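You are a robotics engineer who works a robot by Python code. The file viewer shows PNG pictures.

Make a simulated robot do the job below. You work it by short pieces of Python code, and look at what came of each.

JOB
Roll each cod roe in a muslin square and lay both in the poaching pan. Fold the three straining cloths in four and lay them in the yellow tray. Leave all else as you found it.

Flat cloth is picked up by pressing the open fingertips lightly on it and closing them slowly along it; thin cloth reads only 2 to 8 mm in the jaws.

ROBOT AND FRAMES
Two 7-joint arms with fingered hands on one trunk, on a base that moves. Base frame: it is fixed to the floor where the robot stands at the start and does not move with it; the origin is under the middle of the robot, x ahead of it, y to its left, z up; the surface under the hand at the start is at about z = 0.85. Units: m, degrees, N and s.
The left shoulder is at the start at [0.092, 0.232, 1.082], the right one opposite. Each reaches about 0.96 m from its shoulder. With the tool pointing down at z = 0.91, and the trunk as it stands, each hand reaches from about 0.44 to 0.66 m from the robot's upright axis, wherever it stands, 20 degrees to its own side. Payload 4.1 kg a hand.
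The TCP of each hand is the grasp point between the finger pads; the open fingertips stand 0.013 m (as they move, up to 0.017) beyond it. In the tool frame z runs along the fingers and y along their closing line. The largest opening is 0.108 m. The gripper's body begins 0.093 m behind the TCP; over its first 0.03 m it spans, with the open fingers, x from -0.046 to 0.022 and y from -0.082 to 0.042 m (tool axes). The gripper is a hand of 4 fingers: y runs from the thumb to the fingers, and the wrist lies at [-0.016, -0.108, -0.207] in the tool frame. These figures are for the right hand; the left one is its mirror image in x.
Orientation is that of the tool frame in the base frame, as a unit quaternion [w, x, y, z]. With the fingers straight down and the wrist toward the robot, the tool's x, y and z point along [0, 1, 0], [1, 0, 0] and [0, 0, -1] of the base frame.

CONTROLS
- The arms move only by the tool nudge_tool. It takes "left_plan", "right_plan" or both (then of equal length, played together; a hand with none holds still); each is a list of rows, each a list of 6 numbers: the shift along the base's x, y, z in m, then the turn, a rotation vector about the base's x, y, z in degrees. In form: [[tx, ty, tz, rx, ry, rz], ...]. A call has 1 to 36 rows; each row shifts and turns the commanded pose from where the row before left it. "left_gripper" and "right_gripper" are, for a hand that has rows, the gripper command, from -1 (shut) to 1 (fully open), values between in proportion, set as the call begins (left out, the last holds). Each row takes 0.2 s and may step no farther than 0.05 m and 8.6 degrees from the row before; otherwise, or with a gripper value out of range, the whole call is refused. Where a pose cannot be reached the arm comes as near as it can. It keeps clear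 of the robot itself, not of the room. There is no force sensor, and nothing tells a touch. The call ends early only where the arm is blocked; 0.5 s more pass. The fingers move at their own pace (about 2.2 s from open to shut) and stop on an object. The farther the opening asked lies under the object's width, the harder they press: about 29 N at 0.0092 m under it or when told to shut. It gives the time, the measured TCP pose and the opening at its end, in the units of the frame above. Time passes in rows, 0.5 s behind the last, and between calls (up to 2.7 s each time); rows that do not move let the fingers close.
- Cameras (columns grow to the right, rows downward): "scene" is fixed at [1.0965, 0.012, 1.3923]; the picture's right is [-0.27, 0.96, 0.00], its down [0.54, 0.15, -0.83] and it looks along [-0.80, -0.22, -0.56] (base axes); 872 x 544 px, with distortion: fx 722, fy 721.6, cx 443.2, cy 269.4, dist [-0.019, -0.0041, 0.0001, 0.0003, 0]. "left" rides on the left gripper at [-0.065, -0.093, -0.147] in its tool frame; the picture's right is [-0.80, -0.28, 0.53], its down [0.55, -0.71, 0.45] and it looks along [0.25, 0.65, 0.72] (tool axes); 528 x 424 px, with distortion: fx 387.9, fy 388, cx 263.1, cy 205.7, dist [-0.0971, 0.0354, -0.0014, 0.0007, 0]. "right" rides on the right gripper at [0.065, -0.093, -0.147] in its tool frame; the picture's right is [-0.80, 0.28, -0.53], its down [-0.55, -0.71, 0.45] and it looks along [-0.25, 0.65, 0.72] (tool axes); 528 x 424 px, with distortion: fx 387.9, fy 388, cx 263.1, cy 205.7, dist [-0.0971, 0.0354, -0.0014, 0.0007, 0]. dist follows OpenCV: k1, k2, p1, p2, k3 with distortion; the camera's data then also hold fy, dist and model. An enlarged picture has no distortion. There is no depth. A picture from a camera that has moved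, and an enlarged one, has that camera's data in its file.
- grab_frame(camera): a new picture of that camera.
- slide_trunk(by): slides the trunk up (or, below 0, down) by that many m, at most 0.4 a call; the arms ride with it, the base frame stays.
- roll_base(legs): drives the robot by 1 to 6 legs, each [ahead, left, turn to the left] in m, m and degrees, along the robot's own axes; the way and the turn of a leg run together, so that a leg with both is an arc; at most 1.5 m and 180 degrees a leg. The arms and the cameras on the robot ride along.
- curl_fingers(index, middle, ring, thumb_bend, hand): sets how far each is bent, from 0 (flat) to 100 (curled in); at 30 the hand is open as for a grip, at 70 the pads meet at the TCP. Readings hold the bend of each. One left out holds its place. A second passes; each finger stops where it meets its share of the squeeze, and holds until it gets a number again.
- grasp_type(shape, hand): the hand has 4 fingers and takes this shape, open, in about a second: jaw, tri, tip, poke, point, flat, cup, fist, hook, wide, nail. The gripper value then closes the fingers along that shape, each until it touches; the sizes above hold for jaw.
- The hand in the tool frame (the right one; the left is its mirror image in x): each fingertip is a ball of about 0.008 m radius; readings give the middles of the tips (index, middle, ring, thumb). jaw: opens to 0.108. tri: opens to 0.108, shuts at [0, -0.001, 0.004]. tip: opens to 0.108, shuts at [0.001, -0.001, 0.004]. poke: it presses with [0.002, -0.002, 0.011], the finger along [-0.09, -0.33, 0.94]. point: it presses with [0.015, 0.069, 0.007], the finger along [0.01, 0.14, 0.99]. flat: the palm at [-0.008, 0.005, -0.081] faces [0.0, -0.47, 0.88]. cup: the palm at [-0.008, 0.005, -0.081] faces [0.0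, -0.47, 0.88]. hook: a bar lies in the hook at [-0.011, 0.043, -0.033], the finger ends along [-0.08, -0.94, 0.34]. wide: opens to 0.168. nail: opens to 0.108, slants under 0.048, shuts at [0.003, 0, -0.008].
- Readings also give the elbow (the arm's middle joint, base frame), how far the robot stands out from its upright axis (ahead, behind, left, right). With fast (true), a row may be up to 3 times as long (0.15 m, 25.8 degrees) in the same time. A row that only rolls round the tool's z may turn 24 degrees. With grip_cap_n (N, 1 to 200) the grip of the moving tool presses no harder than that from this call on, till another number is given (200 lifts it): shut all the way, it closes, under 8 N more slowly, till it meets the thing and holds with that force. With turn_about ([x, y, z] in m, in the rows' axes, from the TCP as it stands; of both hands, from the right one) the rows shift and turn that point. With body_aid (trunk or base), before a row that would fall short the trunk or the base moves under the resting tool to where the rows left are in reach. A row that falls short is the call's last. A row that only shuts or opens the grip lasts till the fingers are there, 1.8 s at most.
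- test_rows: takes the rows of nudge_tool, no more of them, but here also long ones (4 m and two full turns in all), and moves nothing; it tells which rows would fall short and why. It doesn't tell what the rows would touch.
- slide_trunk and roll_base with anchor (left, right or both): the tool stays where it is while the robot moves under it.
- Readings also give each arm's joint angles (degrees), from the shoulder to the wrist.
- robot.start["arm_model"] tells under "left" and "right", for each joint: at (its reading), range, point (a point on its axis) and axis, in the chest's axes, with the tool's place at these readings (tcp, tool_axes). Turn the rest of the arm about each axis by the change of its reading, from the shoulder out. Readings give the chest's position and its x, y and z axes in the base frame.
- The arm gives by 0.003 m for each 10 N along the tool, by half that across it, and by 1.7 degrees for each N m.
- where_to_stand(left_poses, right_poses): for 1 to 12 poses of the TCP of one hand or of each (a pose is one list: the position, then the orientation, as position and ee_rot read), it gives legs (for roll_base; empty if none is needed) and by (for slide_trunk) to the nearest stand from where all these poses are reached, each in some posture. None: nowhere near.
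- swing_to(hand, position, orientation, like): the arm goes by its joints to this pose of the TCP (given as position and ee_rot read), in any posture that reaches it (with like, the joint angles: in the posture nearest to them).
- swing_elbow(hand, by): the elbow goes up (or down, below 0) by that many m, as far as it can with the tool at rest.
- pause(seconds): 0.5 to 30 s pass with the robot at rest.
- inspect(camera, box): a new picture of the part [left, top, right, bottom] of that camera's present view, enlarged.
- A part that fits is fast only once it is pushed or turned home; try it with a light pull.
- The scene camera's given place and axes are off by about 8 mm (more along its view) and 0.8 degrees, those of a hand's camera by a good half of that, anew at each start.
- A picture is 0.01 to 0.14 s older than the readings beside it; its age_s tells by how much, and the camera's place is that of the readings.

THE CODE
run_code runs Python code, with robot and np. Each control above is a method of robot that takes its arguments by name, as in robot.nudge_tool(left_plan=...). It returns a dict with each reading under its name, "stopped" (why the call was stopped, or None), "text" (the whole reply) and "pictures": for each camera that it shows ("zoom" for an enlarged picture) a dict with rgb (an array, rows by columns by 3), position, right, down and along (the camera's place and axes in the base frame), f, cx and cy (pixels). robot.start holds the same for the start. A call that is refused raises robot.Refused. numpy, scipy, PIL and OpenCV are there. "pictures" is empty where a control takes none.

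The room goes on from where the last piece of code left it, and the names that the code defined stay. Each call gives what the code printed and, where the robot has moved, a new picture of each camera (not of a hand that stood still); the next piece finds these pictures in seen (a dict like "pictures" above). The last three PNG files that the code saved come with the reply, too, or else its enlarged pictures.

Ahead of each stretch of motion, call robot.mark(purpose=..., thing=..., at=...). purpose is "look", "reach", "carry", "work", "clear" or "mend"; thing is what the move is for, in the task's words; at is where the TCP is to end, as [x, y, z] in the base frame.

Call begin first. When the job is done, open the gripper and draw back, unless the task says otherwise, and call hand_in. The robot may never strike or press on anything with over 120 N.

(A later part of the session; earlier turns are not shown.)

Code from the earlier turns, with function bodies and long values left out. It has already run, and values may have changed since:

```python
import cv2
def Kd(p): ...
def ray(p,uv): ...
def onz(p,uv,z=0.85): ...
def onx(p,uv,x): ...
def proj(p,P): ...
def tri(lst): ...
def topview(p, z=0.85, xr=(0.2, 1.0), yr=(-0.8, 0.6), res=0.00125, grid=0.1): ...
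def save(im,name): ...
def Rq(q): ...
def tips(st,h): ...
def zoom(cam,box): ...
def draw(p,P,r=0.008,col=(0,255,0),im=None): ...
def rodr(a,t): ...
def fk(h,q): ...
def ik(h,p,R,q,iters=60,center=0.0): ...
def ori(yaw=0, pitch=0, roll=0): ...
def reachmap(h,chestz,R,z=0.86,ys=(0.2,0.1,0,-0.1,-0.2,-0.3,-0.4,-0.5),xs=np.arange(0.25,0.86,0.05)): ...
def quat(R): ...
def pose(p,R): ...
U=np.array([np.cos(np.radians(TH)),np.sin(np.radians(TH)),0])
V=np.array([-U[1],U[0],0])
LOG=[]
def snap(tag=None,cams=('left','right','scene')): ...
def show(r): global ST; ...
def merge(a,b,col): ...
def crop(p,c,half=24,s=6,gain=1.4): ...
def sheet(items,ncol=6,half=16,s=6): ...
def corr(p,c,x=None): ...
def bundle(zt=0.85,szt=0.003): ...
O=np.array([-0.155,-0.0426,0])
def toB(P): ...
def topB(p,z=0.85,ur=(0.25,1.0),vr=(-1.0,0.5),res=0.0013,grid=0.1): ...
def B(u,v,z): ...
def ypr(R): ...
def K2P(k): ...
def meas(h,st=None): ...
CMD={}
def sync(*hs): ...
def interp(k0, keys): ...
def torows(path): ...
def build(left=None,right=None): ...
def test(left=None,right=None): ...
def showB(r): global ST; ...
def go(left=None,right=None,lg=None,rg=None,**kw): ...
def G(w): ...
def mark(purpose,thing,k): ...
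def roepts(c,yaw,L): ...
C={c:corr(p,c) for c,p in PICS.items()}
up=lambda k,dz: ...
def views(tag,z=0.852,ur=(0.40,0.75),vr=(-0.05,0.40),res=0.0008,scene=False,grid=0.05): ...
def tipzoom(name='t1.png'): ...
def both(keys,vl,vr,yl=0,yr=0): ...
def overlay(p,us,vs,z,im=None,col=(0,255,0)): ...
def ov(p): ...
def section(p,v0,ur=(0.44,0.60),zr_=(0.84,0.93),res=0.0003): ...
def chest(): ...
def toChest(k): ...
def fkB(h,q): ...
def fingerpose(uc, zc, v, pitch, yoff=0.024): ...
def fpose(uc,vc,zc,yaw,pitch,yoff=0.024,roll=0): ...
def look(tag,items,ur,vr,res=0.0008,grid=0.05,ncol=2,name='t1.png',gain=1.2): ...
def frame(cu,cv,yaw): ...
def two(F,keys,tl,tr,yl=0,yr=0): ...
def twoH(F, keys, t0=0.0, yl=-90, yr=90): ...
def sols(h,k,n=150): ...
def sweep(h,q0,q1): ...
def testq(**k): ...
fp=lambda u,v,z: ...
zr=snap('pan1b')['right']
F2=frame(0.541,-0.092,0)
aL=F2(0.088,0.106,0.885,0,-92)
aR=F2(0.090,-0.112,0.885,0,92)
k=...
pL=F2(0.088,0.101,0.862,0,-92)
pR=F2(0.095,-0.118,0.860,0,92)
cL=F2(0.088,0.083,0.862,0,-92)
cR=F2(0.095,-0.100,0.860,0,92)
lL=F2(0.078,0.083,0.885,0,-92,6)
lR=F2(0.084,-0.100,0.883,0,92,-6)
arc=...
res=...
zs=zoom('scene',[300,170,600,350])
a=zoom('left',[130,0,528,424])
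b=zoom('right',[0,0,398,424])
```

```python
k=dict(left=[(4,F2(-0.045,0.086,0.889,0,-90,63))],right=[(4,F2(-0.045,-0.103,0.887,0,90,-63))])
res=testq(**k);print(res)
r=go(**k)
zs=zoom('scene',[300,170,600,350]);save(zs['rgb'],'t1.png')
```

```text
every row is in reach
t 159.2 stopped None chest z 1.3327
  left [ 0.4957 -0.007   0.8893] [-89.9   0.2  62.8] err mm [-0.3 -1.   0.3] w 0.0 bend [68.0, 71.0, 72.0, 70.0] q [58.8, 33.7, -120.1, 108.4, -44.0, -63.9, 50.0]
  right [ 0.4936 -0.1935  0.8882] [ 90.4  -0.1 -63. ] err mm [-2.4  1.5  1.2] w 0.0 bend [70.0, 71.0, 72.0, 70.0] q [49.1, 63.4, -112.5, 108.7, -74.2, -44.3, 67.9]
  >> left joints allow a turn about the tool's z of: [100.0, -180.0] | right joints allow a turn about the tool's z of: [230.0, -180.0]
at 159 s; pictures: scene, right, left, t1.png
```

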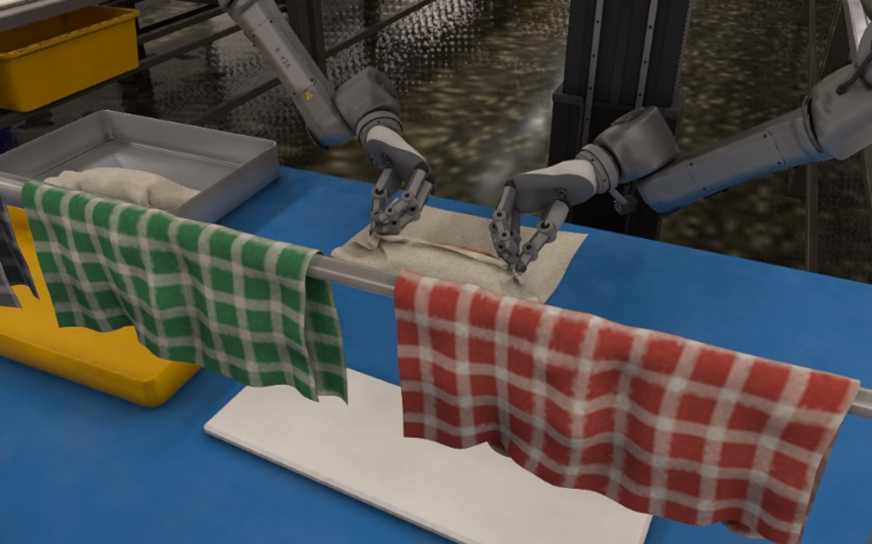

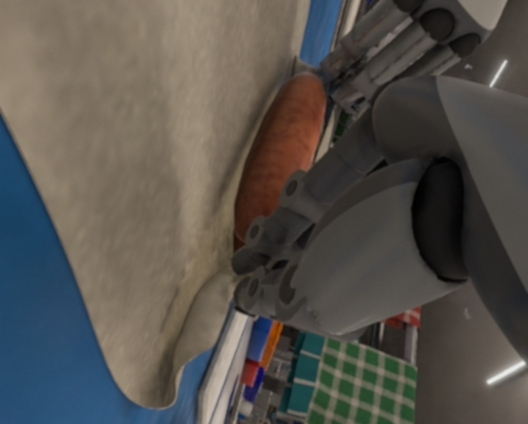

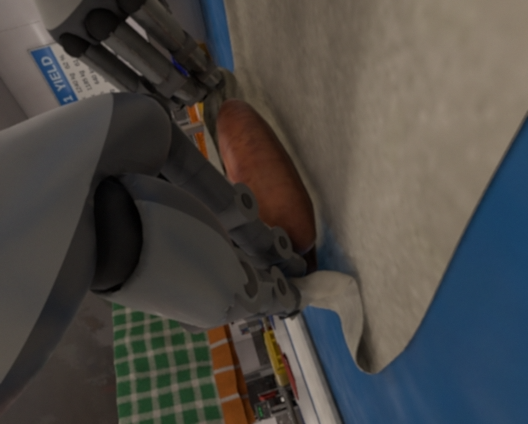

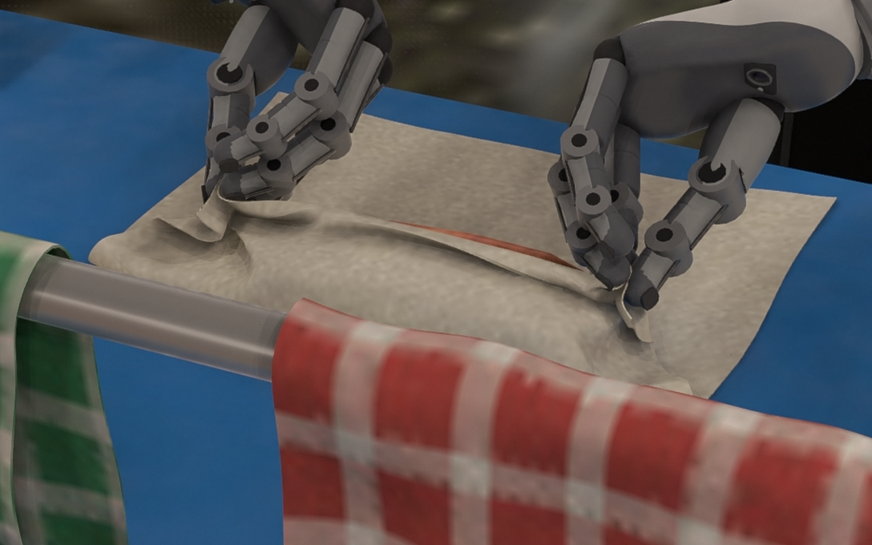

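```python
aL=F2(-0.188,0.108,0.885,0,-80);aR=F2(-0.186,-0.112,0.885,0,80)
mark('reach','muslin square',aR)
k=dict(left=[(4,F2(-0.047,0.103,0.892,0,-90,62)),(8,F2(-0.075,0.112,0.925,0,-88,42)),(13,F2(-0.165,0.11,0.912,0,-82,10)),(16,aL)],
       right=[(4,F2(-0.047,-0.120,0.890,0,90,-62)),(8,F2(-0.075,-0.124,0.925,0,88,-42)),(13,F2(-0.165,-0.115,0.912,0,82,-10)),(16,aR)])
res=testq(**k);print(res)
if res.startswith('every'):
    r=go(**k,lg=G(0.038),rg=G(0.038))
    zs=zoom('scene',[300,170,600,350]);save(zs['rgb'],'t2.png')
    P=look('nearH2',[('left',0.852),('right',0.852),('scene',0.852),('scene',0.885)],(0.30,0.60),(-0.30,0.12),res=0.0007,grid=0.05)
```

```text
every row is in reach
t 162.9 stopped None chest z 1.3329
  left [0.3533 0.015  0.8841] [-80.1  -0.   -0.2] err mm [ 0.3 -1.  -0.9] w 0.0378 bend [56.0, 55.0, 56.0, 57.0] q [66.9, 44.1, -118.5, 128.5, 2.7, -34.3, 62.5]
  right [ 0.3527 -0.2022  0.886 ] [80.2  0.1  0.1] err mm [-2.3  1.8  1. ] w 0.0373 bend [56.0, 56.0, 56.0, 55.0] q [67.5, 71.2, -128.4, 124.6, -26.5, -7.9, 74.3]
  >> left joints allow a turn about the tool's z of: [160.0, -90.0] | right joints allow a turn about the tool's z of: [130.0, -270.0]
at 163 s; pictures: scene, right, left, t2.png, t1.png
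```

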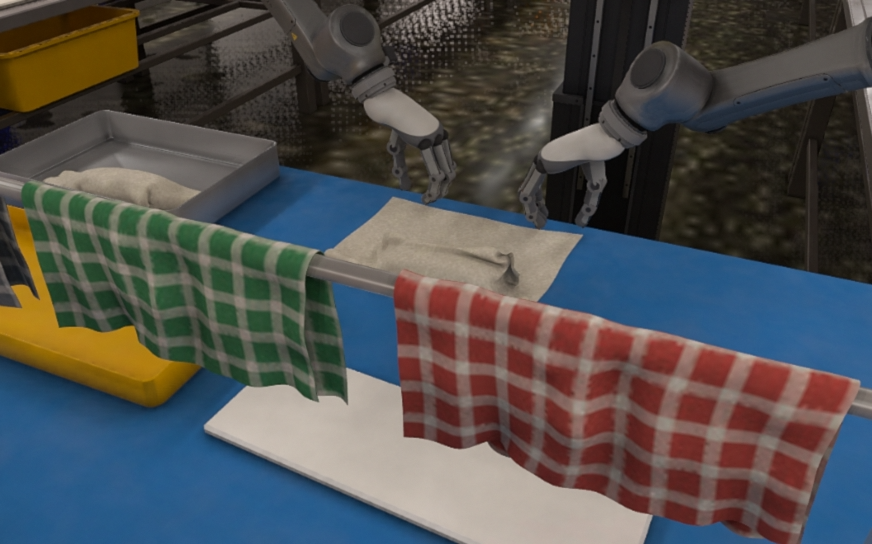

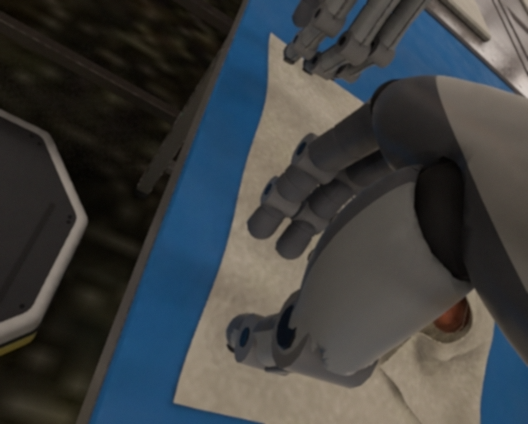

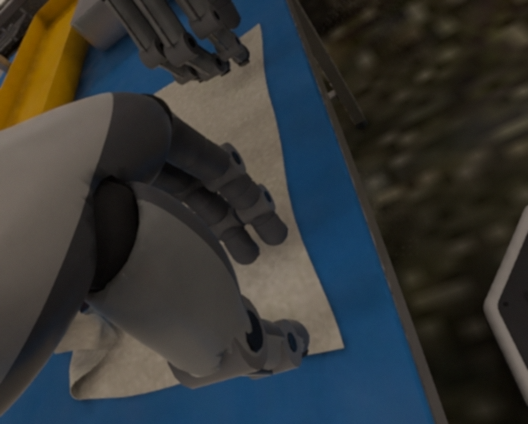

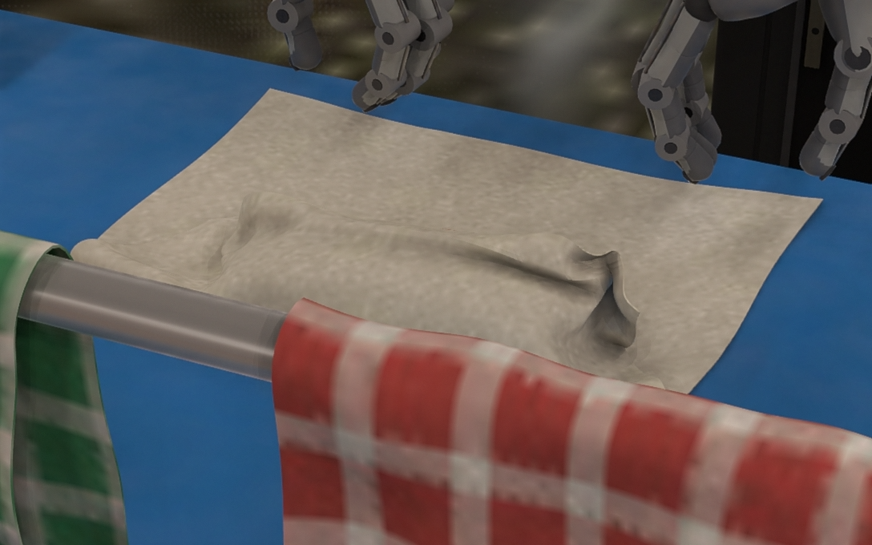

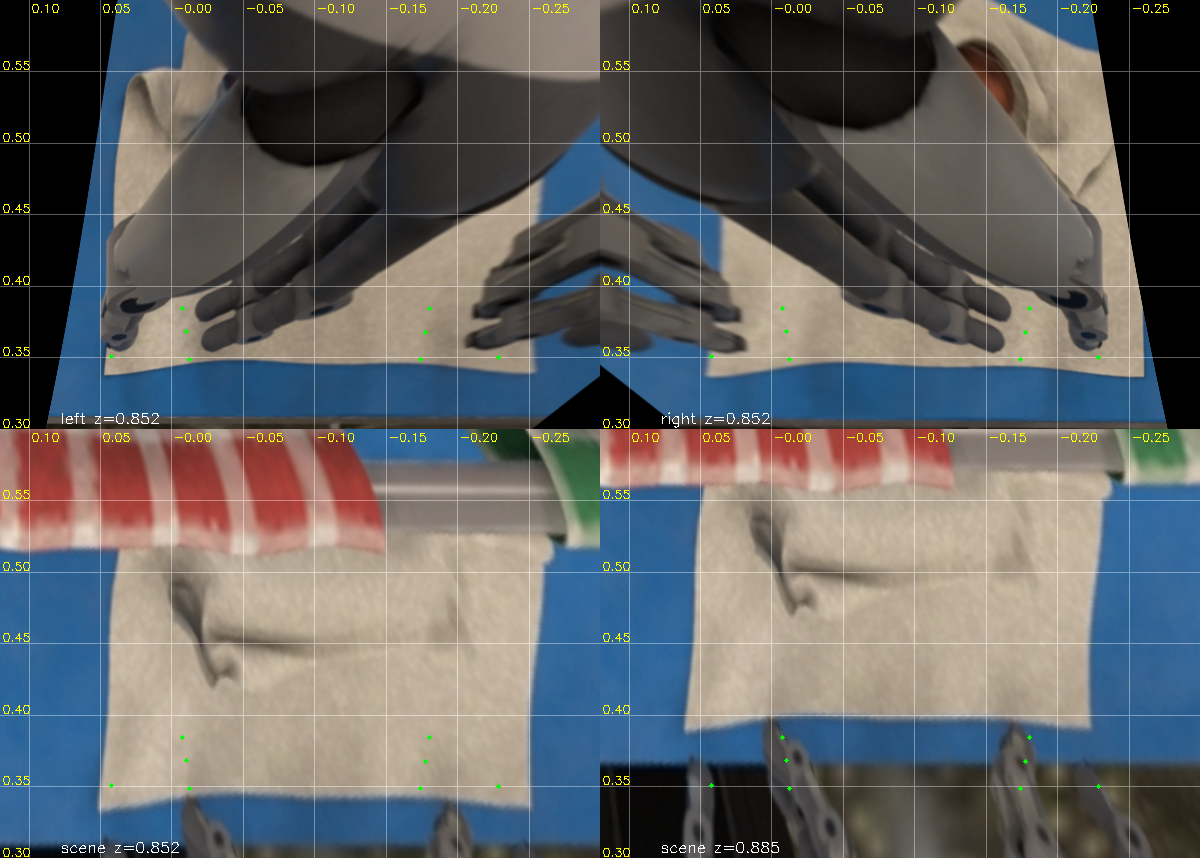

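```python
F3=frame(0.501,-0.103,0)
pL=F3(-0.147,0.114,0.861,0,-80);pR=F3(-0.146,-0.113,0.860,0,80)
cL=F3(-0.147,0.096,0.861,0,-80);cR=F3(-0.146,-0.095,0.860,0,80)
lL=F3(-0.138,0.096,0.884,0,-80,-3);lR=F3(-0.137,-0.095,0.883,0,80,3)
ks=[(4,-0.095,0.098,0.933,13),(8,-0.02,0.099,0.965,27),(12,0.04,0.10,0.943,38),(15,0.068,0.10,0.915,43),(19,0.079,0.099,0.882,45)]
arc=dict(left=[(a,F3(s,t,z,0,-80,-rl)) for a,s,t,z,rl in ks],right=[(a,F3(s,-t,z,0,80,rl)) for a,s,t,z,rl in ks])
res=testq(left=[(5,pL),(9,cL),(12,lL)]+[(a+12,b) for a,b in arc['left']],right=[(5,pR),(9,cR),(12,lR)]+[(a+12,b) for a,b in arc['right']]);print(res)
mark('reach','muslin square',pR)
r=go(left=[(3,up(pL,0.007)),(5,pL)],right=[(3,up(pR,0.007)),(5,pR)])
mark('work','muslin square',lR)
r=go(left=[(1,pL),(6,cL),(8,cL),(11,lL)],right=[(1,pR),(6,cR),(8,cR),(11,lR)],lg=-1,rg=-1,grip_cap_n=15)
tipzoom()
```

```text
every row is in reach
t 164.4 stopped None chest z 1.3327
  left [0.3542 0.0097 0.8633] [-80.1   0.1  -0.1] err mm [ 0.2 -1.3  2.3] w 0.0378 bend [56.0, 56.0, 56.0, 56.0] q [64.4, 42.2, -117.8, 125.0, 1.9, -33.5, 61.9]
  right [ 0.3522 -0.2151  0.8628] [80.2  0.2  0. ] err mm [-2.8  0.9  2.8] w 0.0378 bend [56.0, 56.0, 56.0, 55.0] q [61.3, 71.6, -123.8, 120.8, -27.8, -5.5, 72.5]
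  >> left joints allow a turn about the tool's z of: [160.0, -130.0] | right joints allow a turn about the tool's z of: [120.0, -270.0]
t 167.1 stopped None chest z 1.3323
  left [ 0.3633 -0.0064  0.883 ] [-80.1  -0.3  -3.1] err mm [ 0.3  0.6 -1. ] w 0.0002 bend [70.0, 71.0, 72.0, 70.0] q [69.0, 40.9, -117.3, 125.5, 8.7, -31.3, 62.4]
  right [ 0.3617 -0.1963  0.8848] [80.   0.3  2.7] err mm [-2.3  1.7  1.8] w 0.0 bend [70.0, 71.0, 71.0, 70.0] q [68.7, 69.6, -128.1, 122.6, -23.0, -4.8, 74.5]
  >> left joints allow a turn about the tool's z of: [160.0, -90.0] | right joints allow a turn about the tool's z of: [120.0, -270.0]
at 167 s; pictures: scene, right, left, t1.png
```

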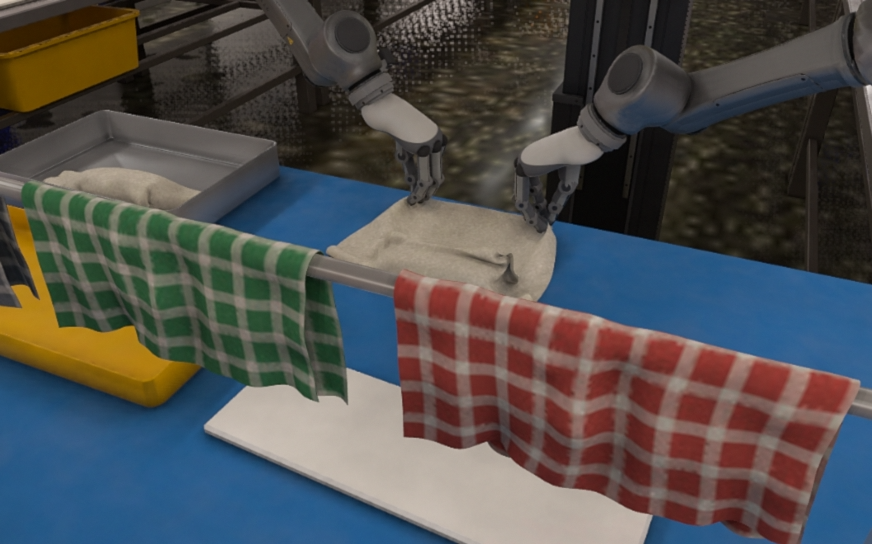

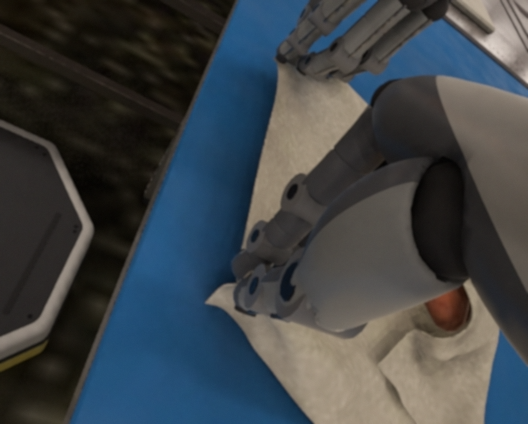

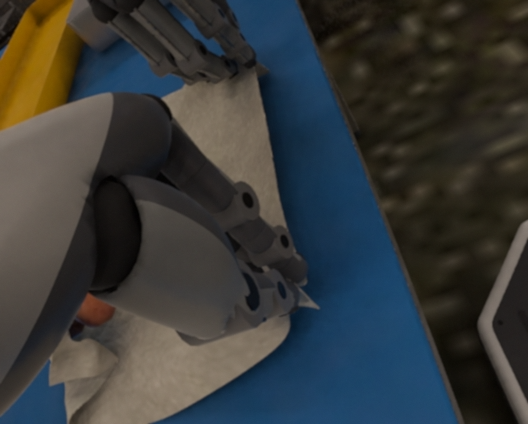

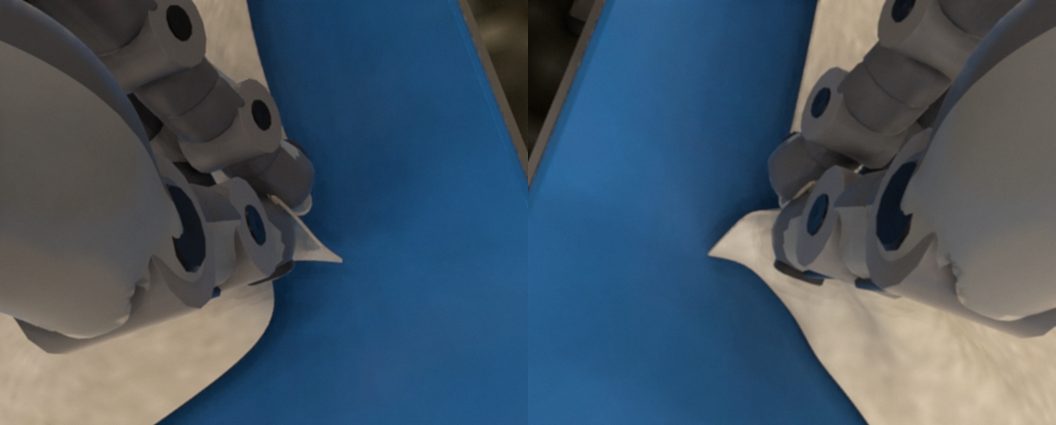

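```python
mark('work','muslin square',F3(0.079,-0.099,0.882))
r=go(**arc)
a=zoom('left',[130,0,528,424]);b=zoom('right',[0,0,398,424]);save(np.clip(np.hstack([a['rgb'],b['rgb']])*1.3,0,255).astype(np.uint8),'t2.png')
```

```text
t 172.2 stopped None chest z 1.3332
  left [ 0.5805 -0.0024  0.8821] [-80.   -0.1 -44.9] err mm [0.5 1.6 0.1] w 0.0002 bend [68.0, 71.0, 72.0, 70.0] q [71.9, 14.7, -134.3, 33.0, 15.4, 74.6, 103.2]
  right [ 0.578  -0.2013  0.8831] [79.7  0.  45.1] err mm [-2.   0.7  1.1] w 0.0 bend [70.0, 71.0, 71.0, 70.0] q [64.1, 32.1, -120.7, 30.3, -3.1, 87.1, 97.0]
  >> left joints allow a turn about the tool's z of: [0.0, -60.0] | right joints allow a turn about the tool's z of: [70.0, 0.0]
at 172 s; pictures: scene, right, left, t2.png
```

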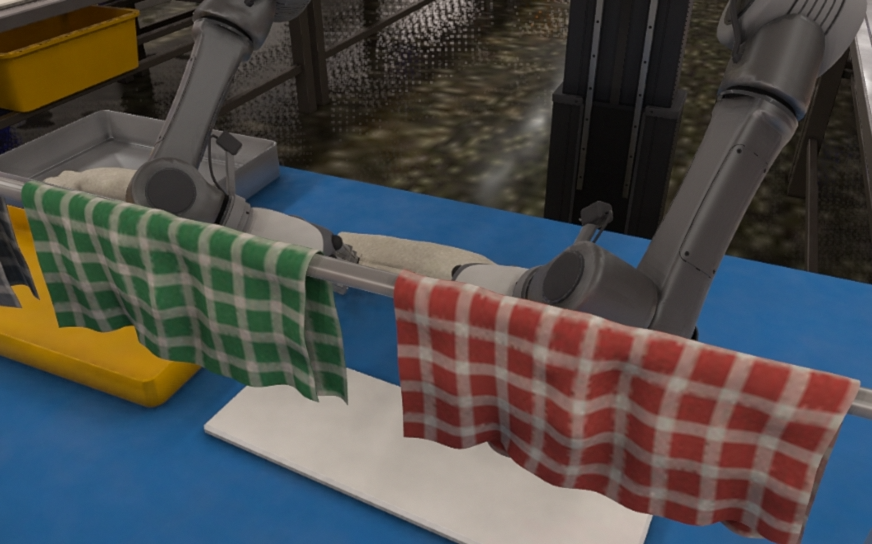

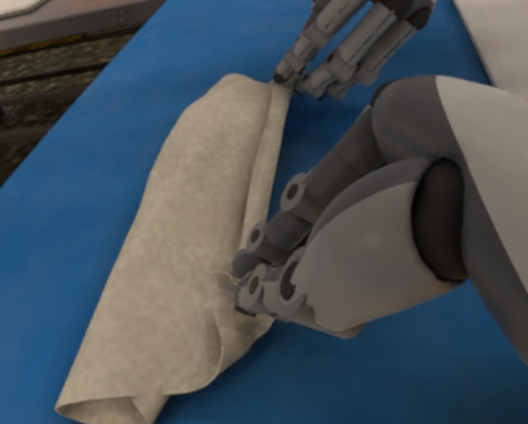

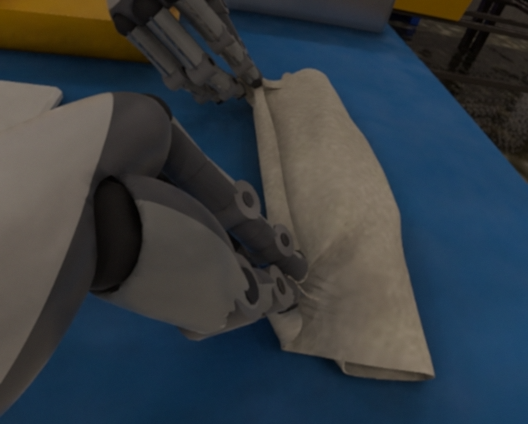

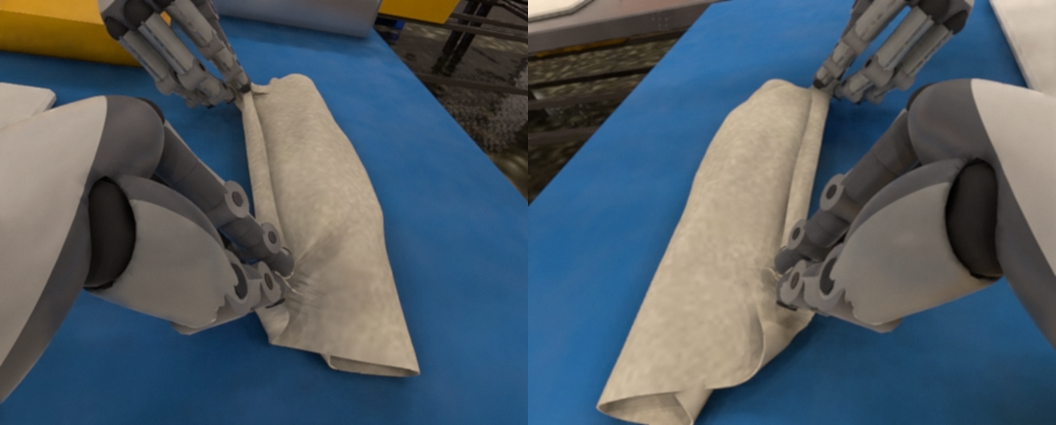

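```python
mark('clear','muslin square',F3(0.06,-0.085,0.96))
k=dict(left=[(3,F3(0.081,0.101,0.883,0,-80,-45)),(6,F3(0.094,0.112,0.899,0,-78,-38)),(11,F3(0.075,0.16,0.965,0,-62,-13))],right=[(3,F3(0.081,-0.101,0.883,0,80,45)),(6,F3(0.094,-0.11,0.899,0,78,38)),(11,F3(0.06,-0.085,0.96,0,60,13))])
res=testq(**k);print(res)
if res.startswith('every'):
    r=go(**k,lg=G(0.03),rg=G(0.03))
    zs=zoom('scene',[300,170,600,350]);save(zs['rgb'],'t2.png')
    P=look('rolled2',[('left',0.875),('right',0.875)],(0.42,0.66),(-0.30,0.12),res=0.0007,grid=0.05)
    a,b,c=[section(corr(P[h],h),-0.095,ur=(0.46,0.62)) for h in ('left','right','scene')]
    save(np.vstack([np.hstack([a,b]),np.hstack([c,c//2+b//2])]),'t3.png')
```

```text
every row is in reach
t 176.5 stopped None chest z 1.3332
  left [0.5758 0.0567 0.9634] [-61.9   0.2 -13.1] err mm [-0.2 -0.3 -1.6] w 0.0303 bend [59.0, 59.0, 59.0, 59.0] q [86.9, 47.9, -122.0, 94.8, -14.3, 12.0, 114.8]
  right [ 0.5584 -0.1856  0.9619] [60.3  0.1 13.1] err mm [-2.6  2.4  1.9] w 0.0306 bend [59.0, 59.0, 59.0, 59.0] q [80.0, 63.9, -118.6, 97.4, -20.0, 19.1, 108.8]
  >> left joints allow a turn about the tool's z of: [360.0, -200.0] | right joints allow a turn about the tool's z of: [210.0, -330.0]
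at 177 s; pictures: scene, right, left, t2.png, t1.png, t3.png
```

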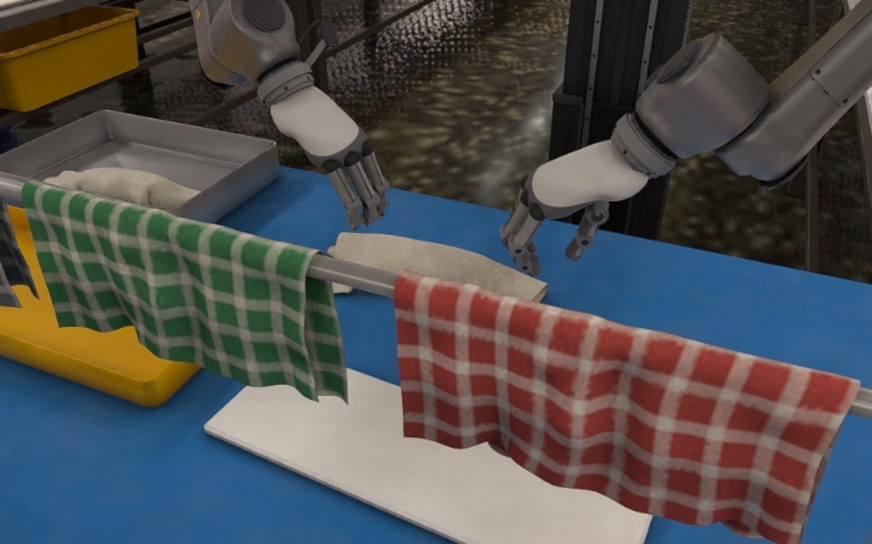

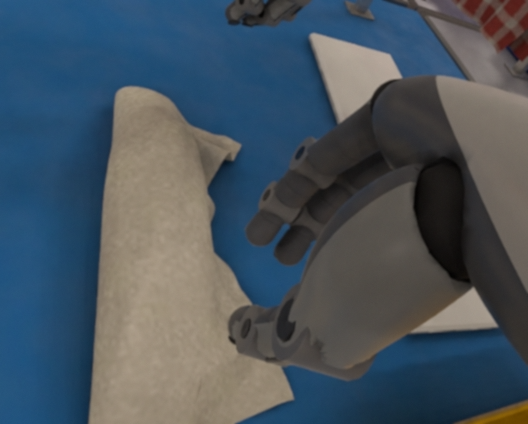

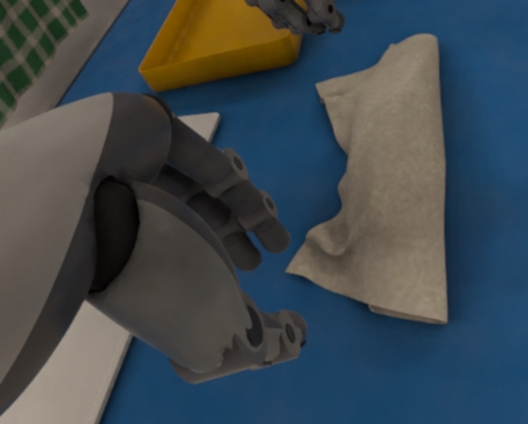

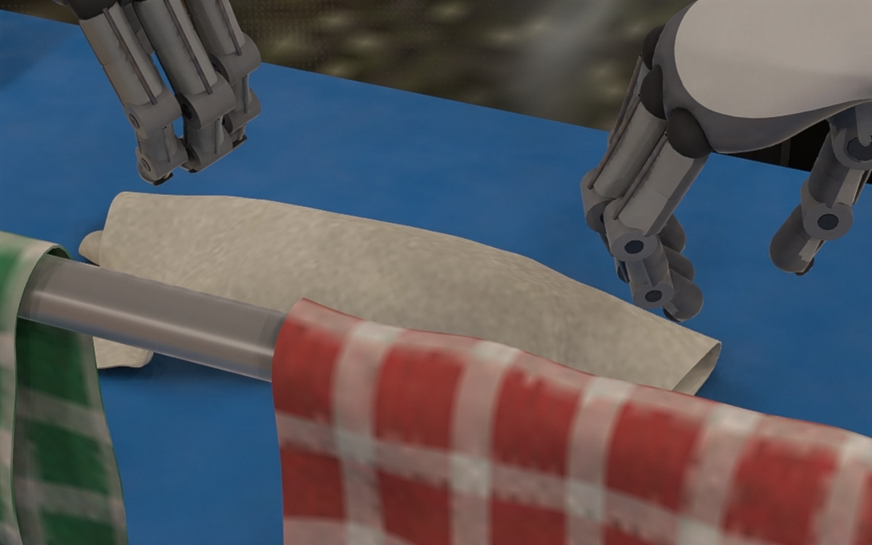

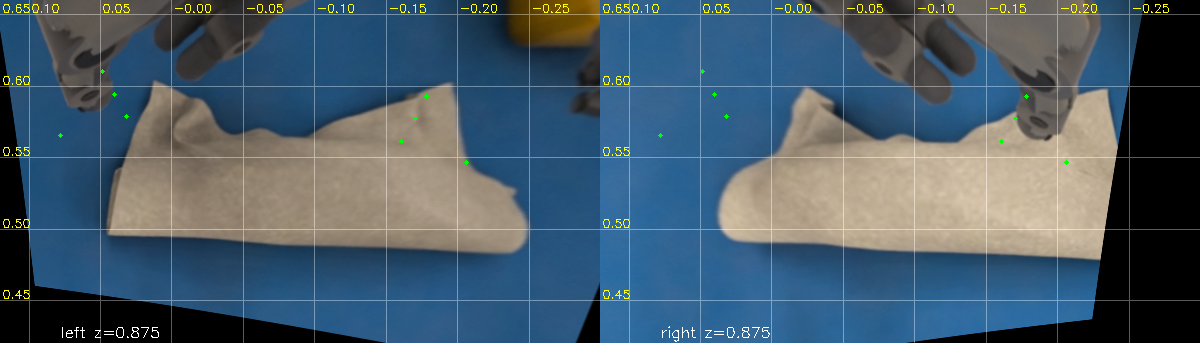

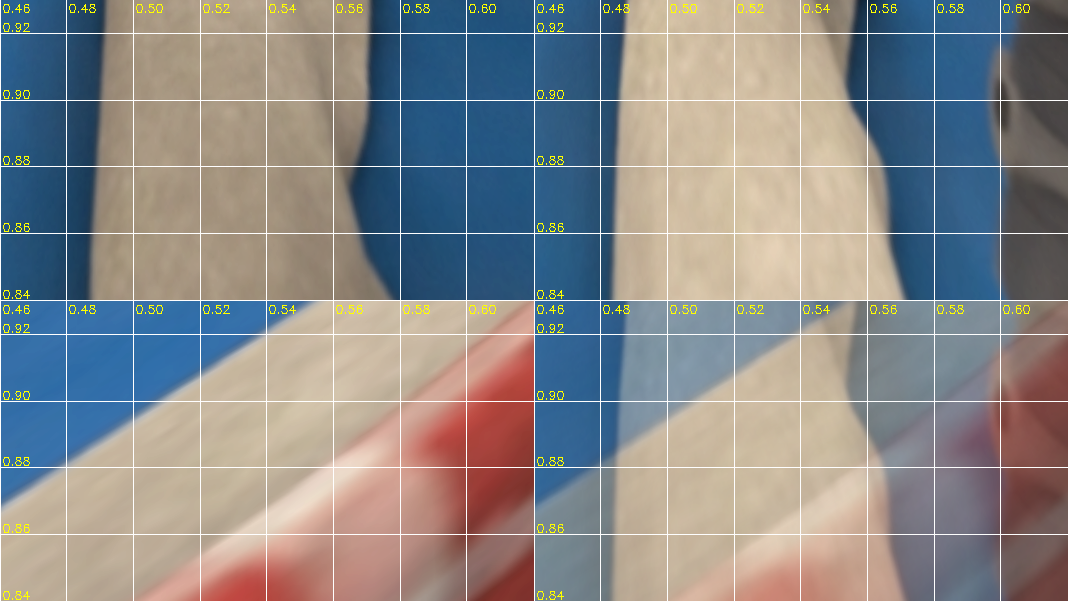

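```python
g=[0.5255,-0.088,0.866,-3,0,0]
mark('reach','cod roe in muslin',g)
k=dict(left=[(8,[0.64,0.20,1.08,-20,4,0]),(16,[0.72,0.25,1.17,0,10,0])],right=[(6,[0.54,-0.125,0.958,22,0,4]),(11,[0.526,-0.09,0.925,-2,0,0]),(16,g)])
res=testq(**k);print(res)
if res.startswith('every'):
    r=go(**k,rg=G(0.098))
    if abs((meas('right')-CMD['right'])[2])<0.003:
        r=go(right=[(1,g)],rg=G(0.058),grip_cap_n=14)
        r=go(right=[(2,g)])
```

```text
every row is in reach
t 180.9 stopped None chest z 1.3329
  left [0.7205 0.2496 1.1699] [-0.2  9.9 -0.3] err mm [ 0.5 -0.4 -0.1] w 0.0303 bend [59.0, 59.0, 59.0, 59.0] q [109.4, 67.0, -126.0, 113.7, 38.8, -39.9, 102.1]
  right [ 0.5234 -0.0862  0.8686] [-2.7  0.2  0. ] err mm [-2.1  1.8  2.6] w 0.0984 bend [34.0, 34.0, 34.0, 34.0] q [78.0, 36.6, -125.5, 118.4, 15.3, -70.6, 136.8]
  >> left joints allow a turn about the tool's z of: [360.0, -150.0] | right joints allow a turn about the tool's z of: [70.0, -360.0]
t 182.2 stopped None chest z 1.3329
  left [0.7202 0.2494 1.1697] [-0.2  9.9 -0.3] err mm [ 0.2 -0.6 -0.3] w 0.0303 bend [59.0, 59.0, 59.0, 59.0] q [109.3, 67.0, -126.0, 113.7, 38.7, -39.9, 102.1]
  right [ 0.5232 -0.0862  0.8685] [-2.7 -0.   0. ] err mm [-2.3  1.8  2.5] w 0.068 bend [47.0, 47.0, 46.0, 43.0] q [78.0, 36.6, -125.5, 118.5, 15.3, -70.6, 136.8]
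  >> right joints allow a turn about the tool's z of: [70.0, -360.0]
t 183.9 stopped None chest z 1.3329
  left [0.7205 0.2495 1.1696] [-0.2  9.9 -0.3] err mm [ 0.5 -0.5 -0.4] w 0.0303 bend [59.0, 59.0, 59.0, 59.0] q [109.4, 67.0, -126.0, 113.7, 38.7, -39.9, 102.1]
  right [ 0.5241 -0.0856  0.8672] [-2.7  0.2  0. ] err mm [-1.4  2.4  1.2] w 0.065 bend [47.0, 47.0, 45.0, 45.0] q [77.9, 36.6, -125.5, 118.4, 15.2, -70.6, 136.8]
  >> right joints allow a turn about the tool's z of: [70.0, -360.0]
at 184 s; pictures: scene, right, left
```

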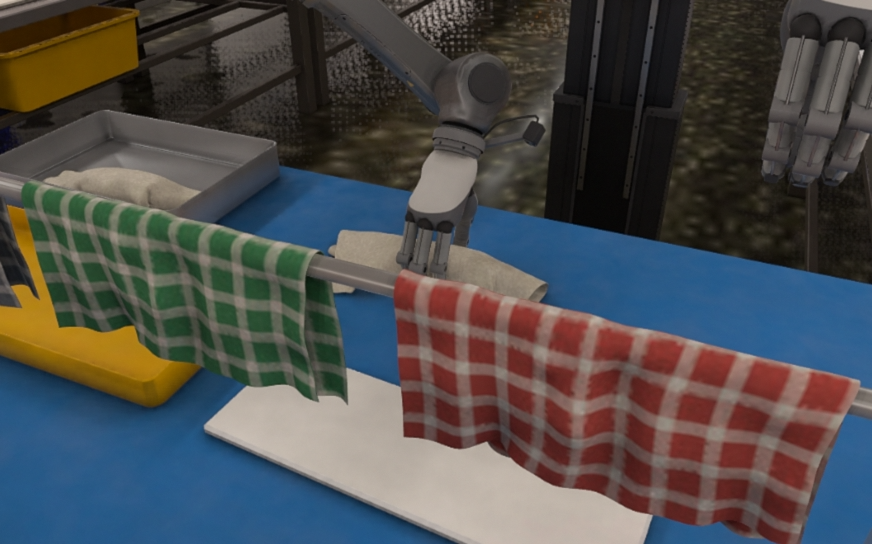

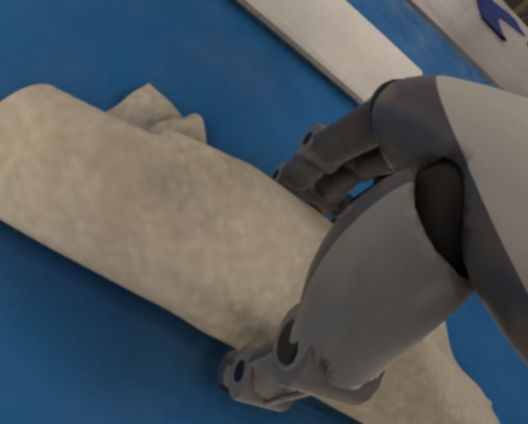

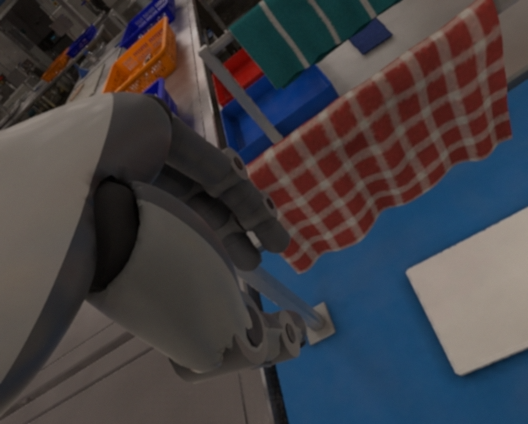

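```python
mark('carry','cod roe in muslin',[0.414,-0.64,0.87])
r=go(right=[(3,up(g,0.012)),(6,[0.523,-0.093,0.905,-3,0,0])])
Pp=[l for l in LOG if l[0]=='pan1b'][0][1]
a=topB(corr(Pp['right'],'r'),0.868,(0.30,0.66),(-0.88,-0.40),0.0008,0.05)
save(a,'t1.png')
```

```text
t 186.3 stopped None chest z 1.3337
  left [0.7206 0.2494 1.1696] [-0.2  9.9 -0.3] err mm [ 0.6 -0.6 -0.4] w 0.0303 bend [59.0, 59.0, 59.0, 59.0] q [109.2, 67.0, -126.0, 113.7, 38.6, -39.9, 102.2]
  right [ 0.5214 -0.0916  0.9065] [-2.7  0.2  0. ] err mm [-1.6  1.4  1.5] w 0.0639 bend [47.0, 47.0, 46.0, 46.0] q [81.6, 39.7, -124.6, 124.1, 17.5, -72.2, 135.9]
  >> right joints allow a turn about the tool's z of: [70.0, -360.0]
at 186 s; pictures: scene, right, t1.png
```

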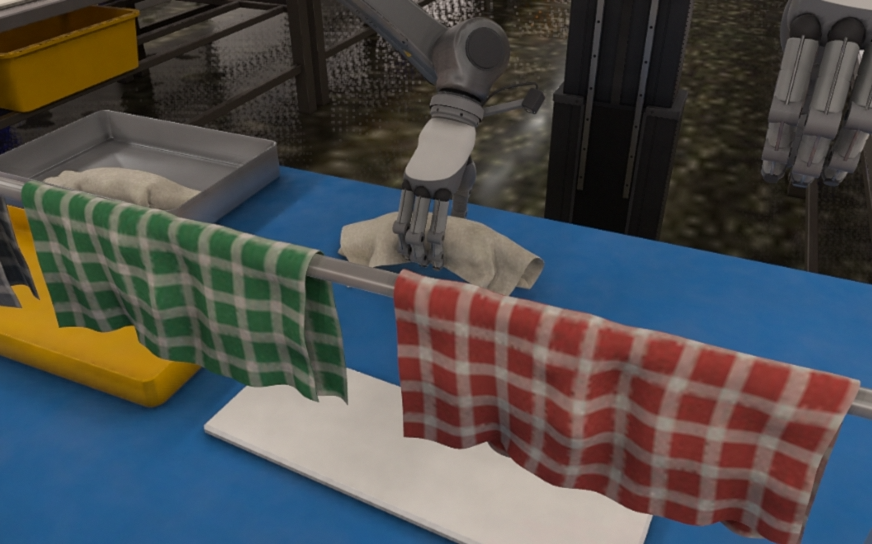

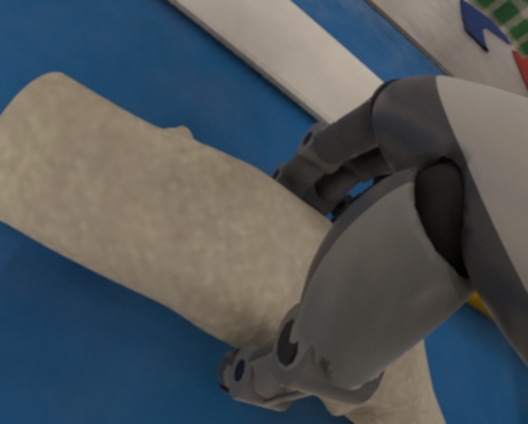

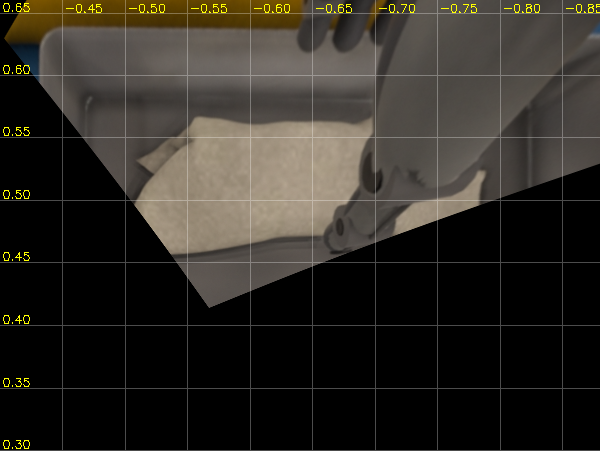

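```python
pl=[0.415,-0.632,0.870,0,0,0]
k=dict(right=[(4,[0.505,-0.18,0.965,-2,0,0]),(12,[0.43,-0.50,0.985,0,0,0]),(16,[0.408,-0.625,0.962,0,0,0]),(20,[0.405,-0.632,0.905,0,0,0]),(24,pl)])
res=testq(**k);print(res)
if res.startswith('every'):
    r=go(**k)
    zs=zoom('scene',[0,60,290,240]);save(zs['rgb'],'t2.png')
```

```text
every row is in reach
t 195.6 stopped None chest z 1.3335
  left [0.7204 0.2481 1.1702] [-0.2  9.8 -0.1] err mm [ 0.4 -1.9  0.2] w 0.0303 bend [59.0, 59.0, 59.0, 59.0] q [109.1, 66.8, -126.0, 113.3, 38.7, -39.7, 102.1]
  right [ 0.4131 -0.6312  0.872 ] [-0.2  0.1 -0.2] err mm [-1.9  0.8  2. ] w 0.0645 bend [47.0, 47.0, 47.0, 45.0] q [-23.5, 59.2, 5.9, 104.2, 56.1, -42.6, 3.7]
  >> right joints allow a turn about the tool's z of: [230.0, -180.0]
at 196 s; pictures: scene, right, t2.png
```

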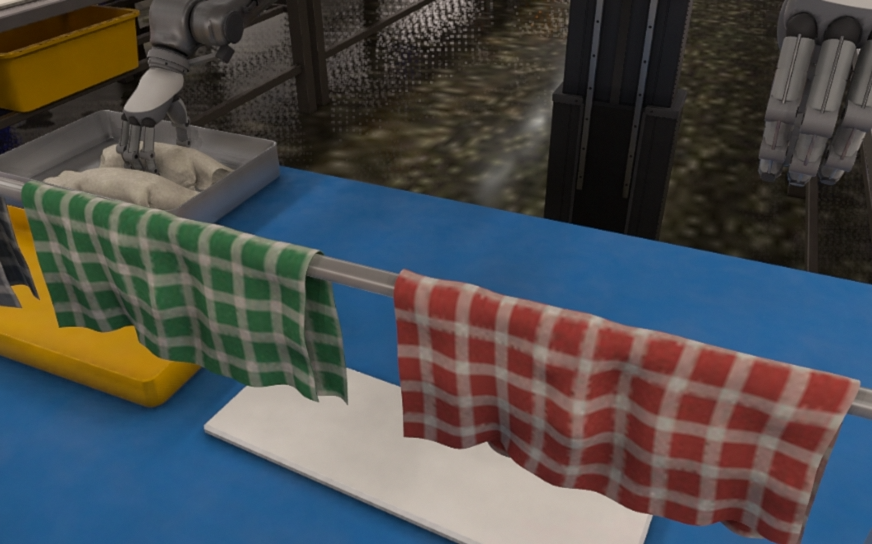

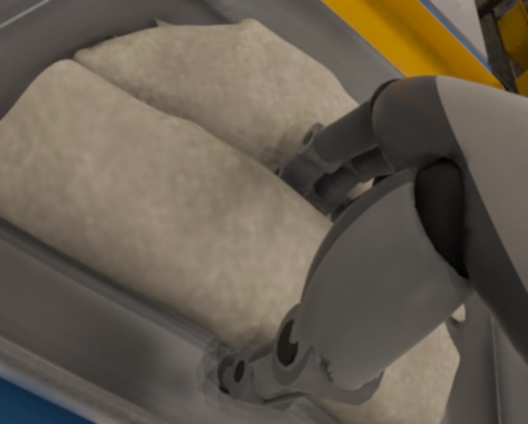

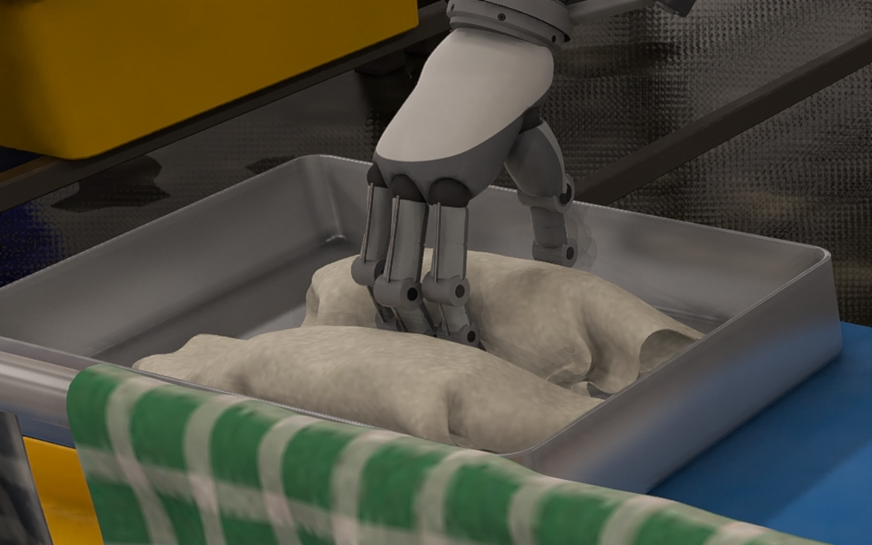

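```python
mark('clear','cod roe in muslin',[0.43,-0.62,0.975])
r=go(right=[(3,[0.4155,-0.632,0.871,0,0,0]),(6,[0.416,-0.632,0.915,0,0,0]),(9,[0.43,-0.615,0.98,0,3,0])],rg=G(0.087))
zs=zoom('scene',[0,90,290,270]);save(zs['rgb'],'t2.png')
P11=snap('pan2')
zl=corr(zoom('left',[220,0,528,290]),'l');save(zl['rgb'],'t3.png')
def frontB(p,u0,vr=(-0.7,0.4),zr_=(0.93,1.17),res=0.001,grid=0.05):
    vs=np.arange(vr[1],vr[0],-res);zs_=np.arange(zr_[1],zr_[0],-res)
    Vg,Zg=np.meshgrid(vs,zs_)
    P=O+u0*U+Vg.reshape(-1,1)*V+Zg.reshape(-1,1)*np.array([0,0,1])
    uv=proj(p,P).astype(np.float32)
    d=(P-p['position']);c=d@p['along'];bad=(c<0.02)|((np.linalg.norm(d,axis=1)/np.maximum(c,1e-3))>1.6);uv[bad]=-10
    im=cv2.remap(np.ascontiguousarray(p['rgb']),uv[:,0].reshape(Vg.shape),uv[:,1].reshape(Vg.shape),cv2.INTER_LINEAR)
    im=np.clip(im*1.3,0,255).astype(np.uint8);ov=im.copy()
    for v in np.arange(np.ceil(vr[0]/grid)*grid,vr[1],grid):
        x=int(round((vr[1]-v)/res));cv2.line(ov,(x,0),(x,im.shape[0]),(255,255,255),1)
        for I in (im,ov): cv2.putText(I,'%.2f'%v,(x+2,12),0,0.38,(255,255,0),1)
    for z in np.arange(np.ceil(zr_[0]/grid)*grid,zr_[1],grid):
        y=int(round((zr_[1]-z)/res));cv2.line(ov,(0,y),(im.shape[1],y),(255,255,255),1)
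        for I in (im,ov): cv2.putText(I,'%.2f'%z,(2,y-2),0,0.38,(255,255,0),1)
    return cv2.addWeighted(im,0.65,ov,0.35,0)
save(np.vstack([frontB(corr(P11['scene'],'s'),0.896),frontB(corr(P11['left'],'l'),0.874),frontB(C['l2'],0.874),frontB(C['r2'],0.874)]),'t1.png')
```

```text
t 198.4 stopped None chest z 1.334
  left [0.7203 0.2486 1.1701] [-0.2  9.8 -0.1] err mm [ 0.3 -1.4  0.1] w 0.0303 bend [59.0, 59.0, 59.0, 59.0] q [109.1, 66.7, -126.0, 113.2, 38.8, -39.7, 102.1]
  right [ 0.4276 -0.6139  0.9821] [0.1 2.9 0.2] err mm [-2.4  1.1  2.1] w 0.0876 bend [37.0, 37.0, 38.0, 38.0] q [-28.7, 65.6, 16.6, 115.8, 59.8, -48.3, 11.3]
  >> right joints allow a turn about the tool's z of: [90.0, -190.0]
at 198 s; pictures: scene, right, t2.png, t3.png, t1.png
```

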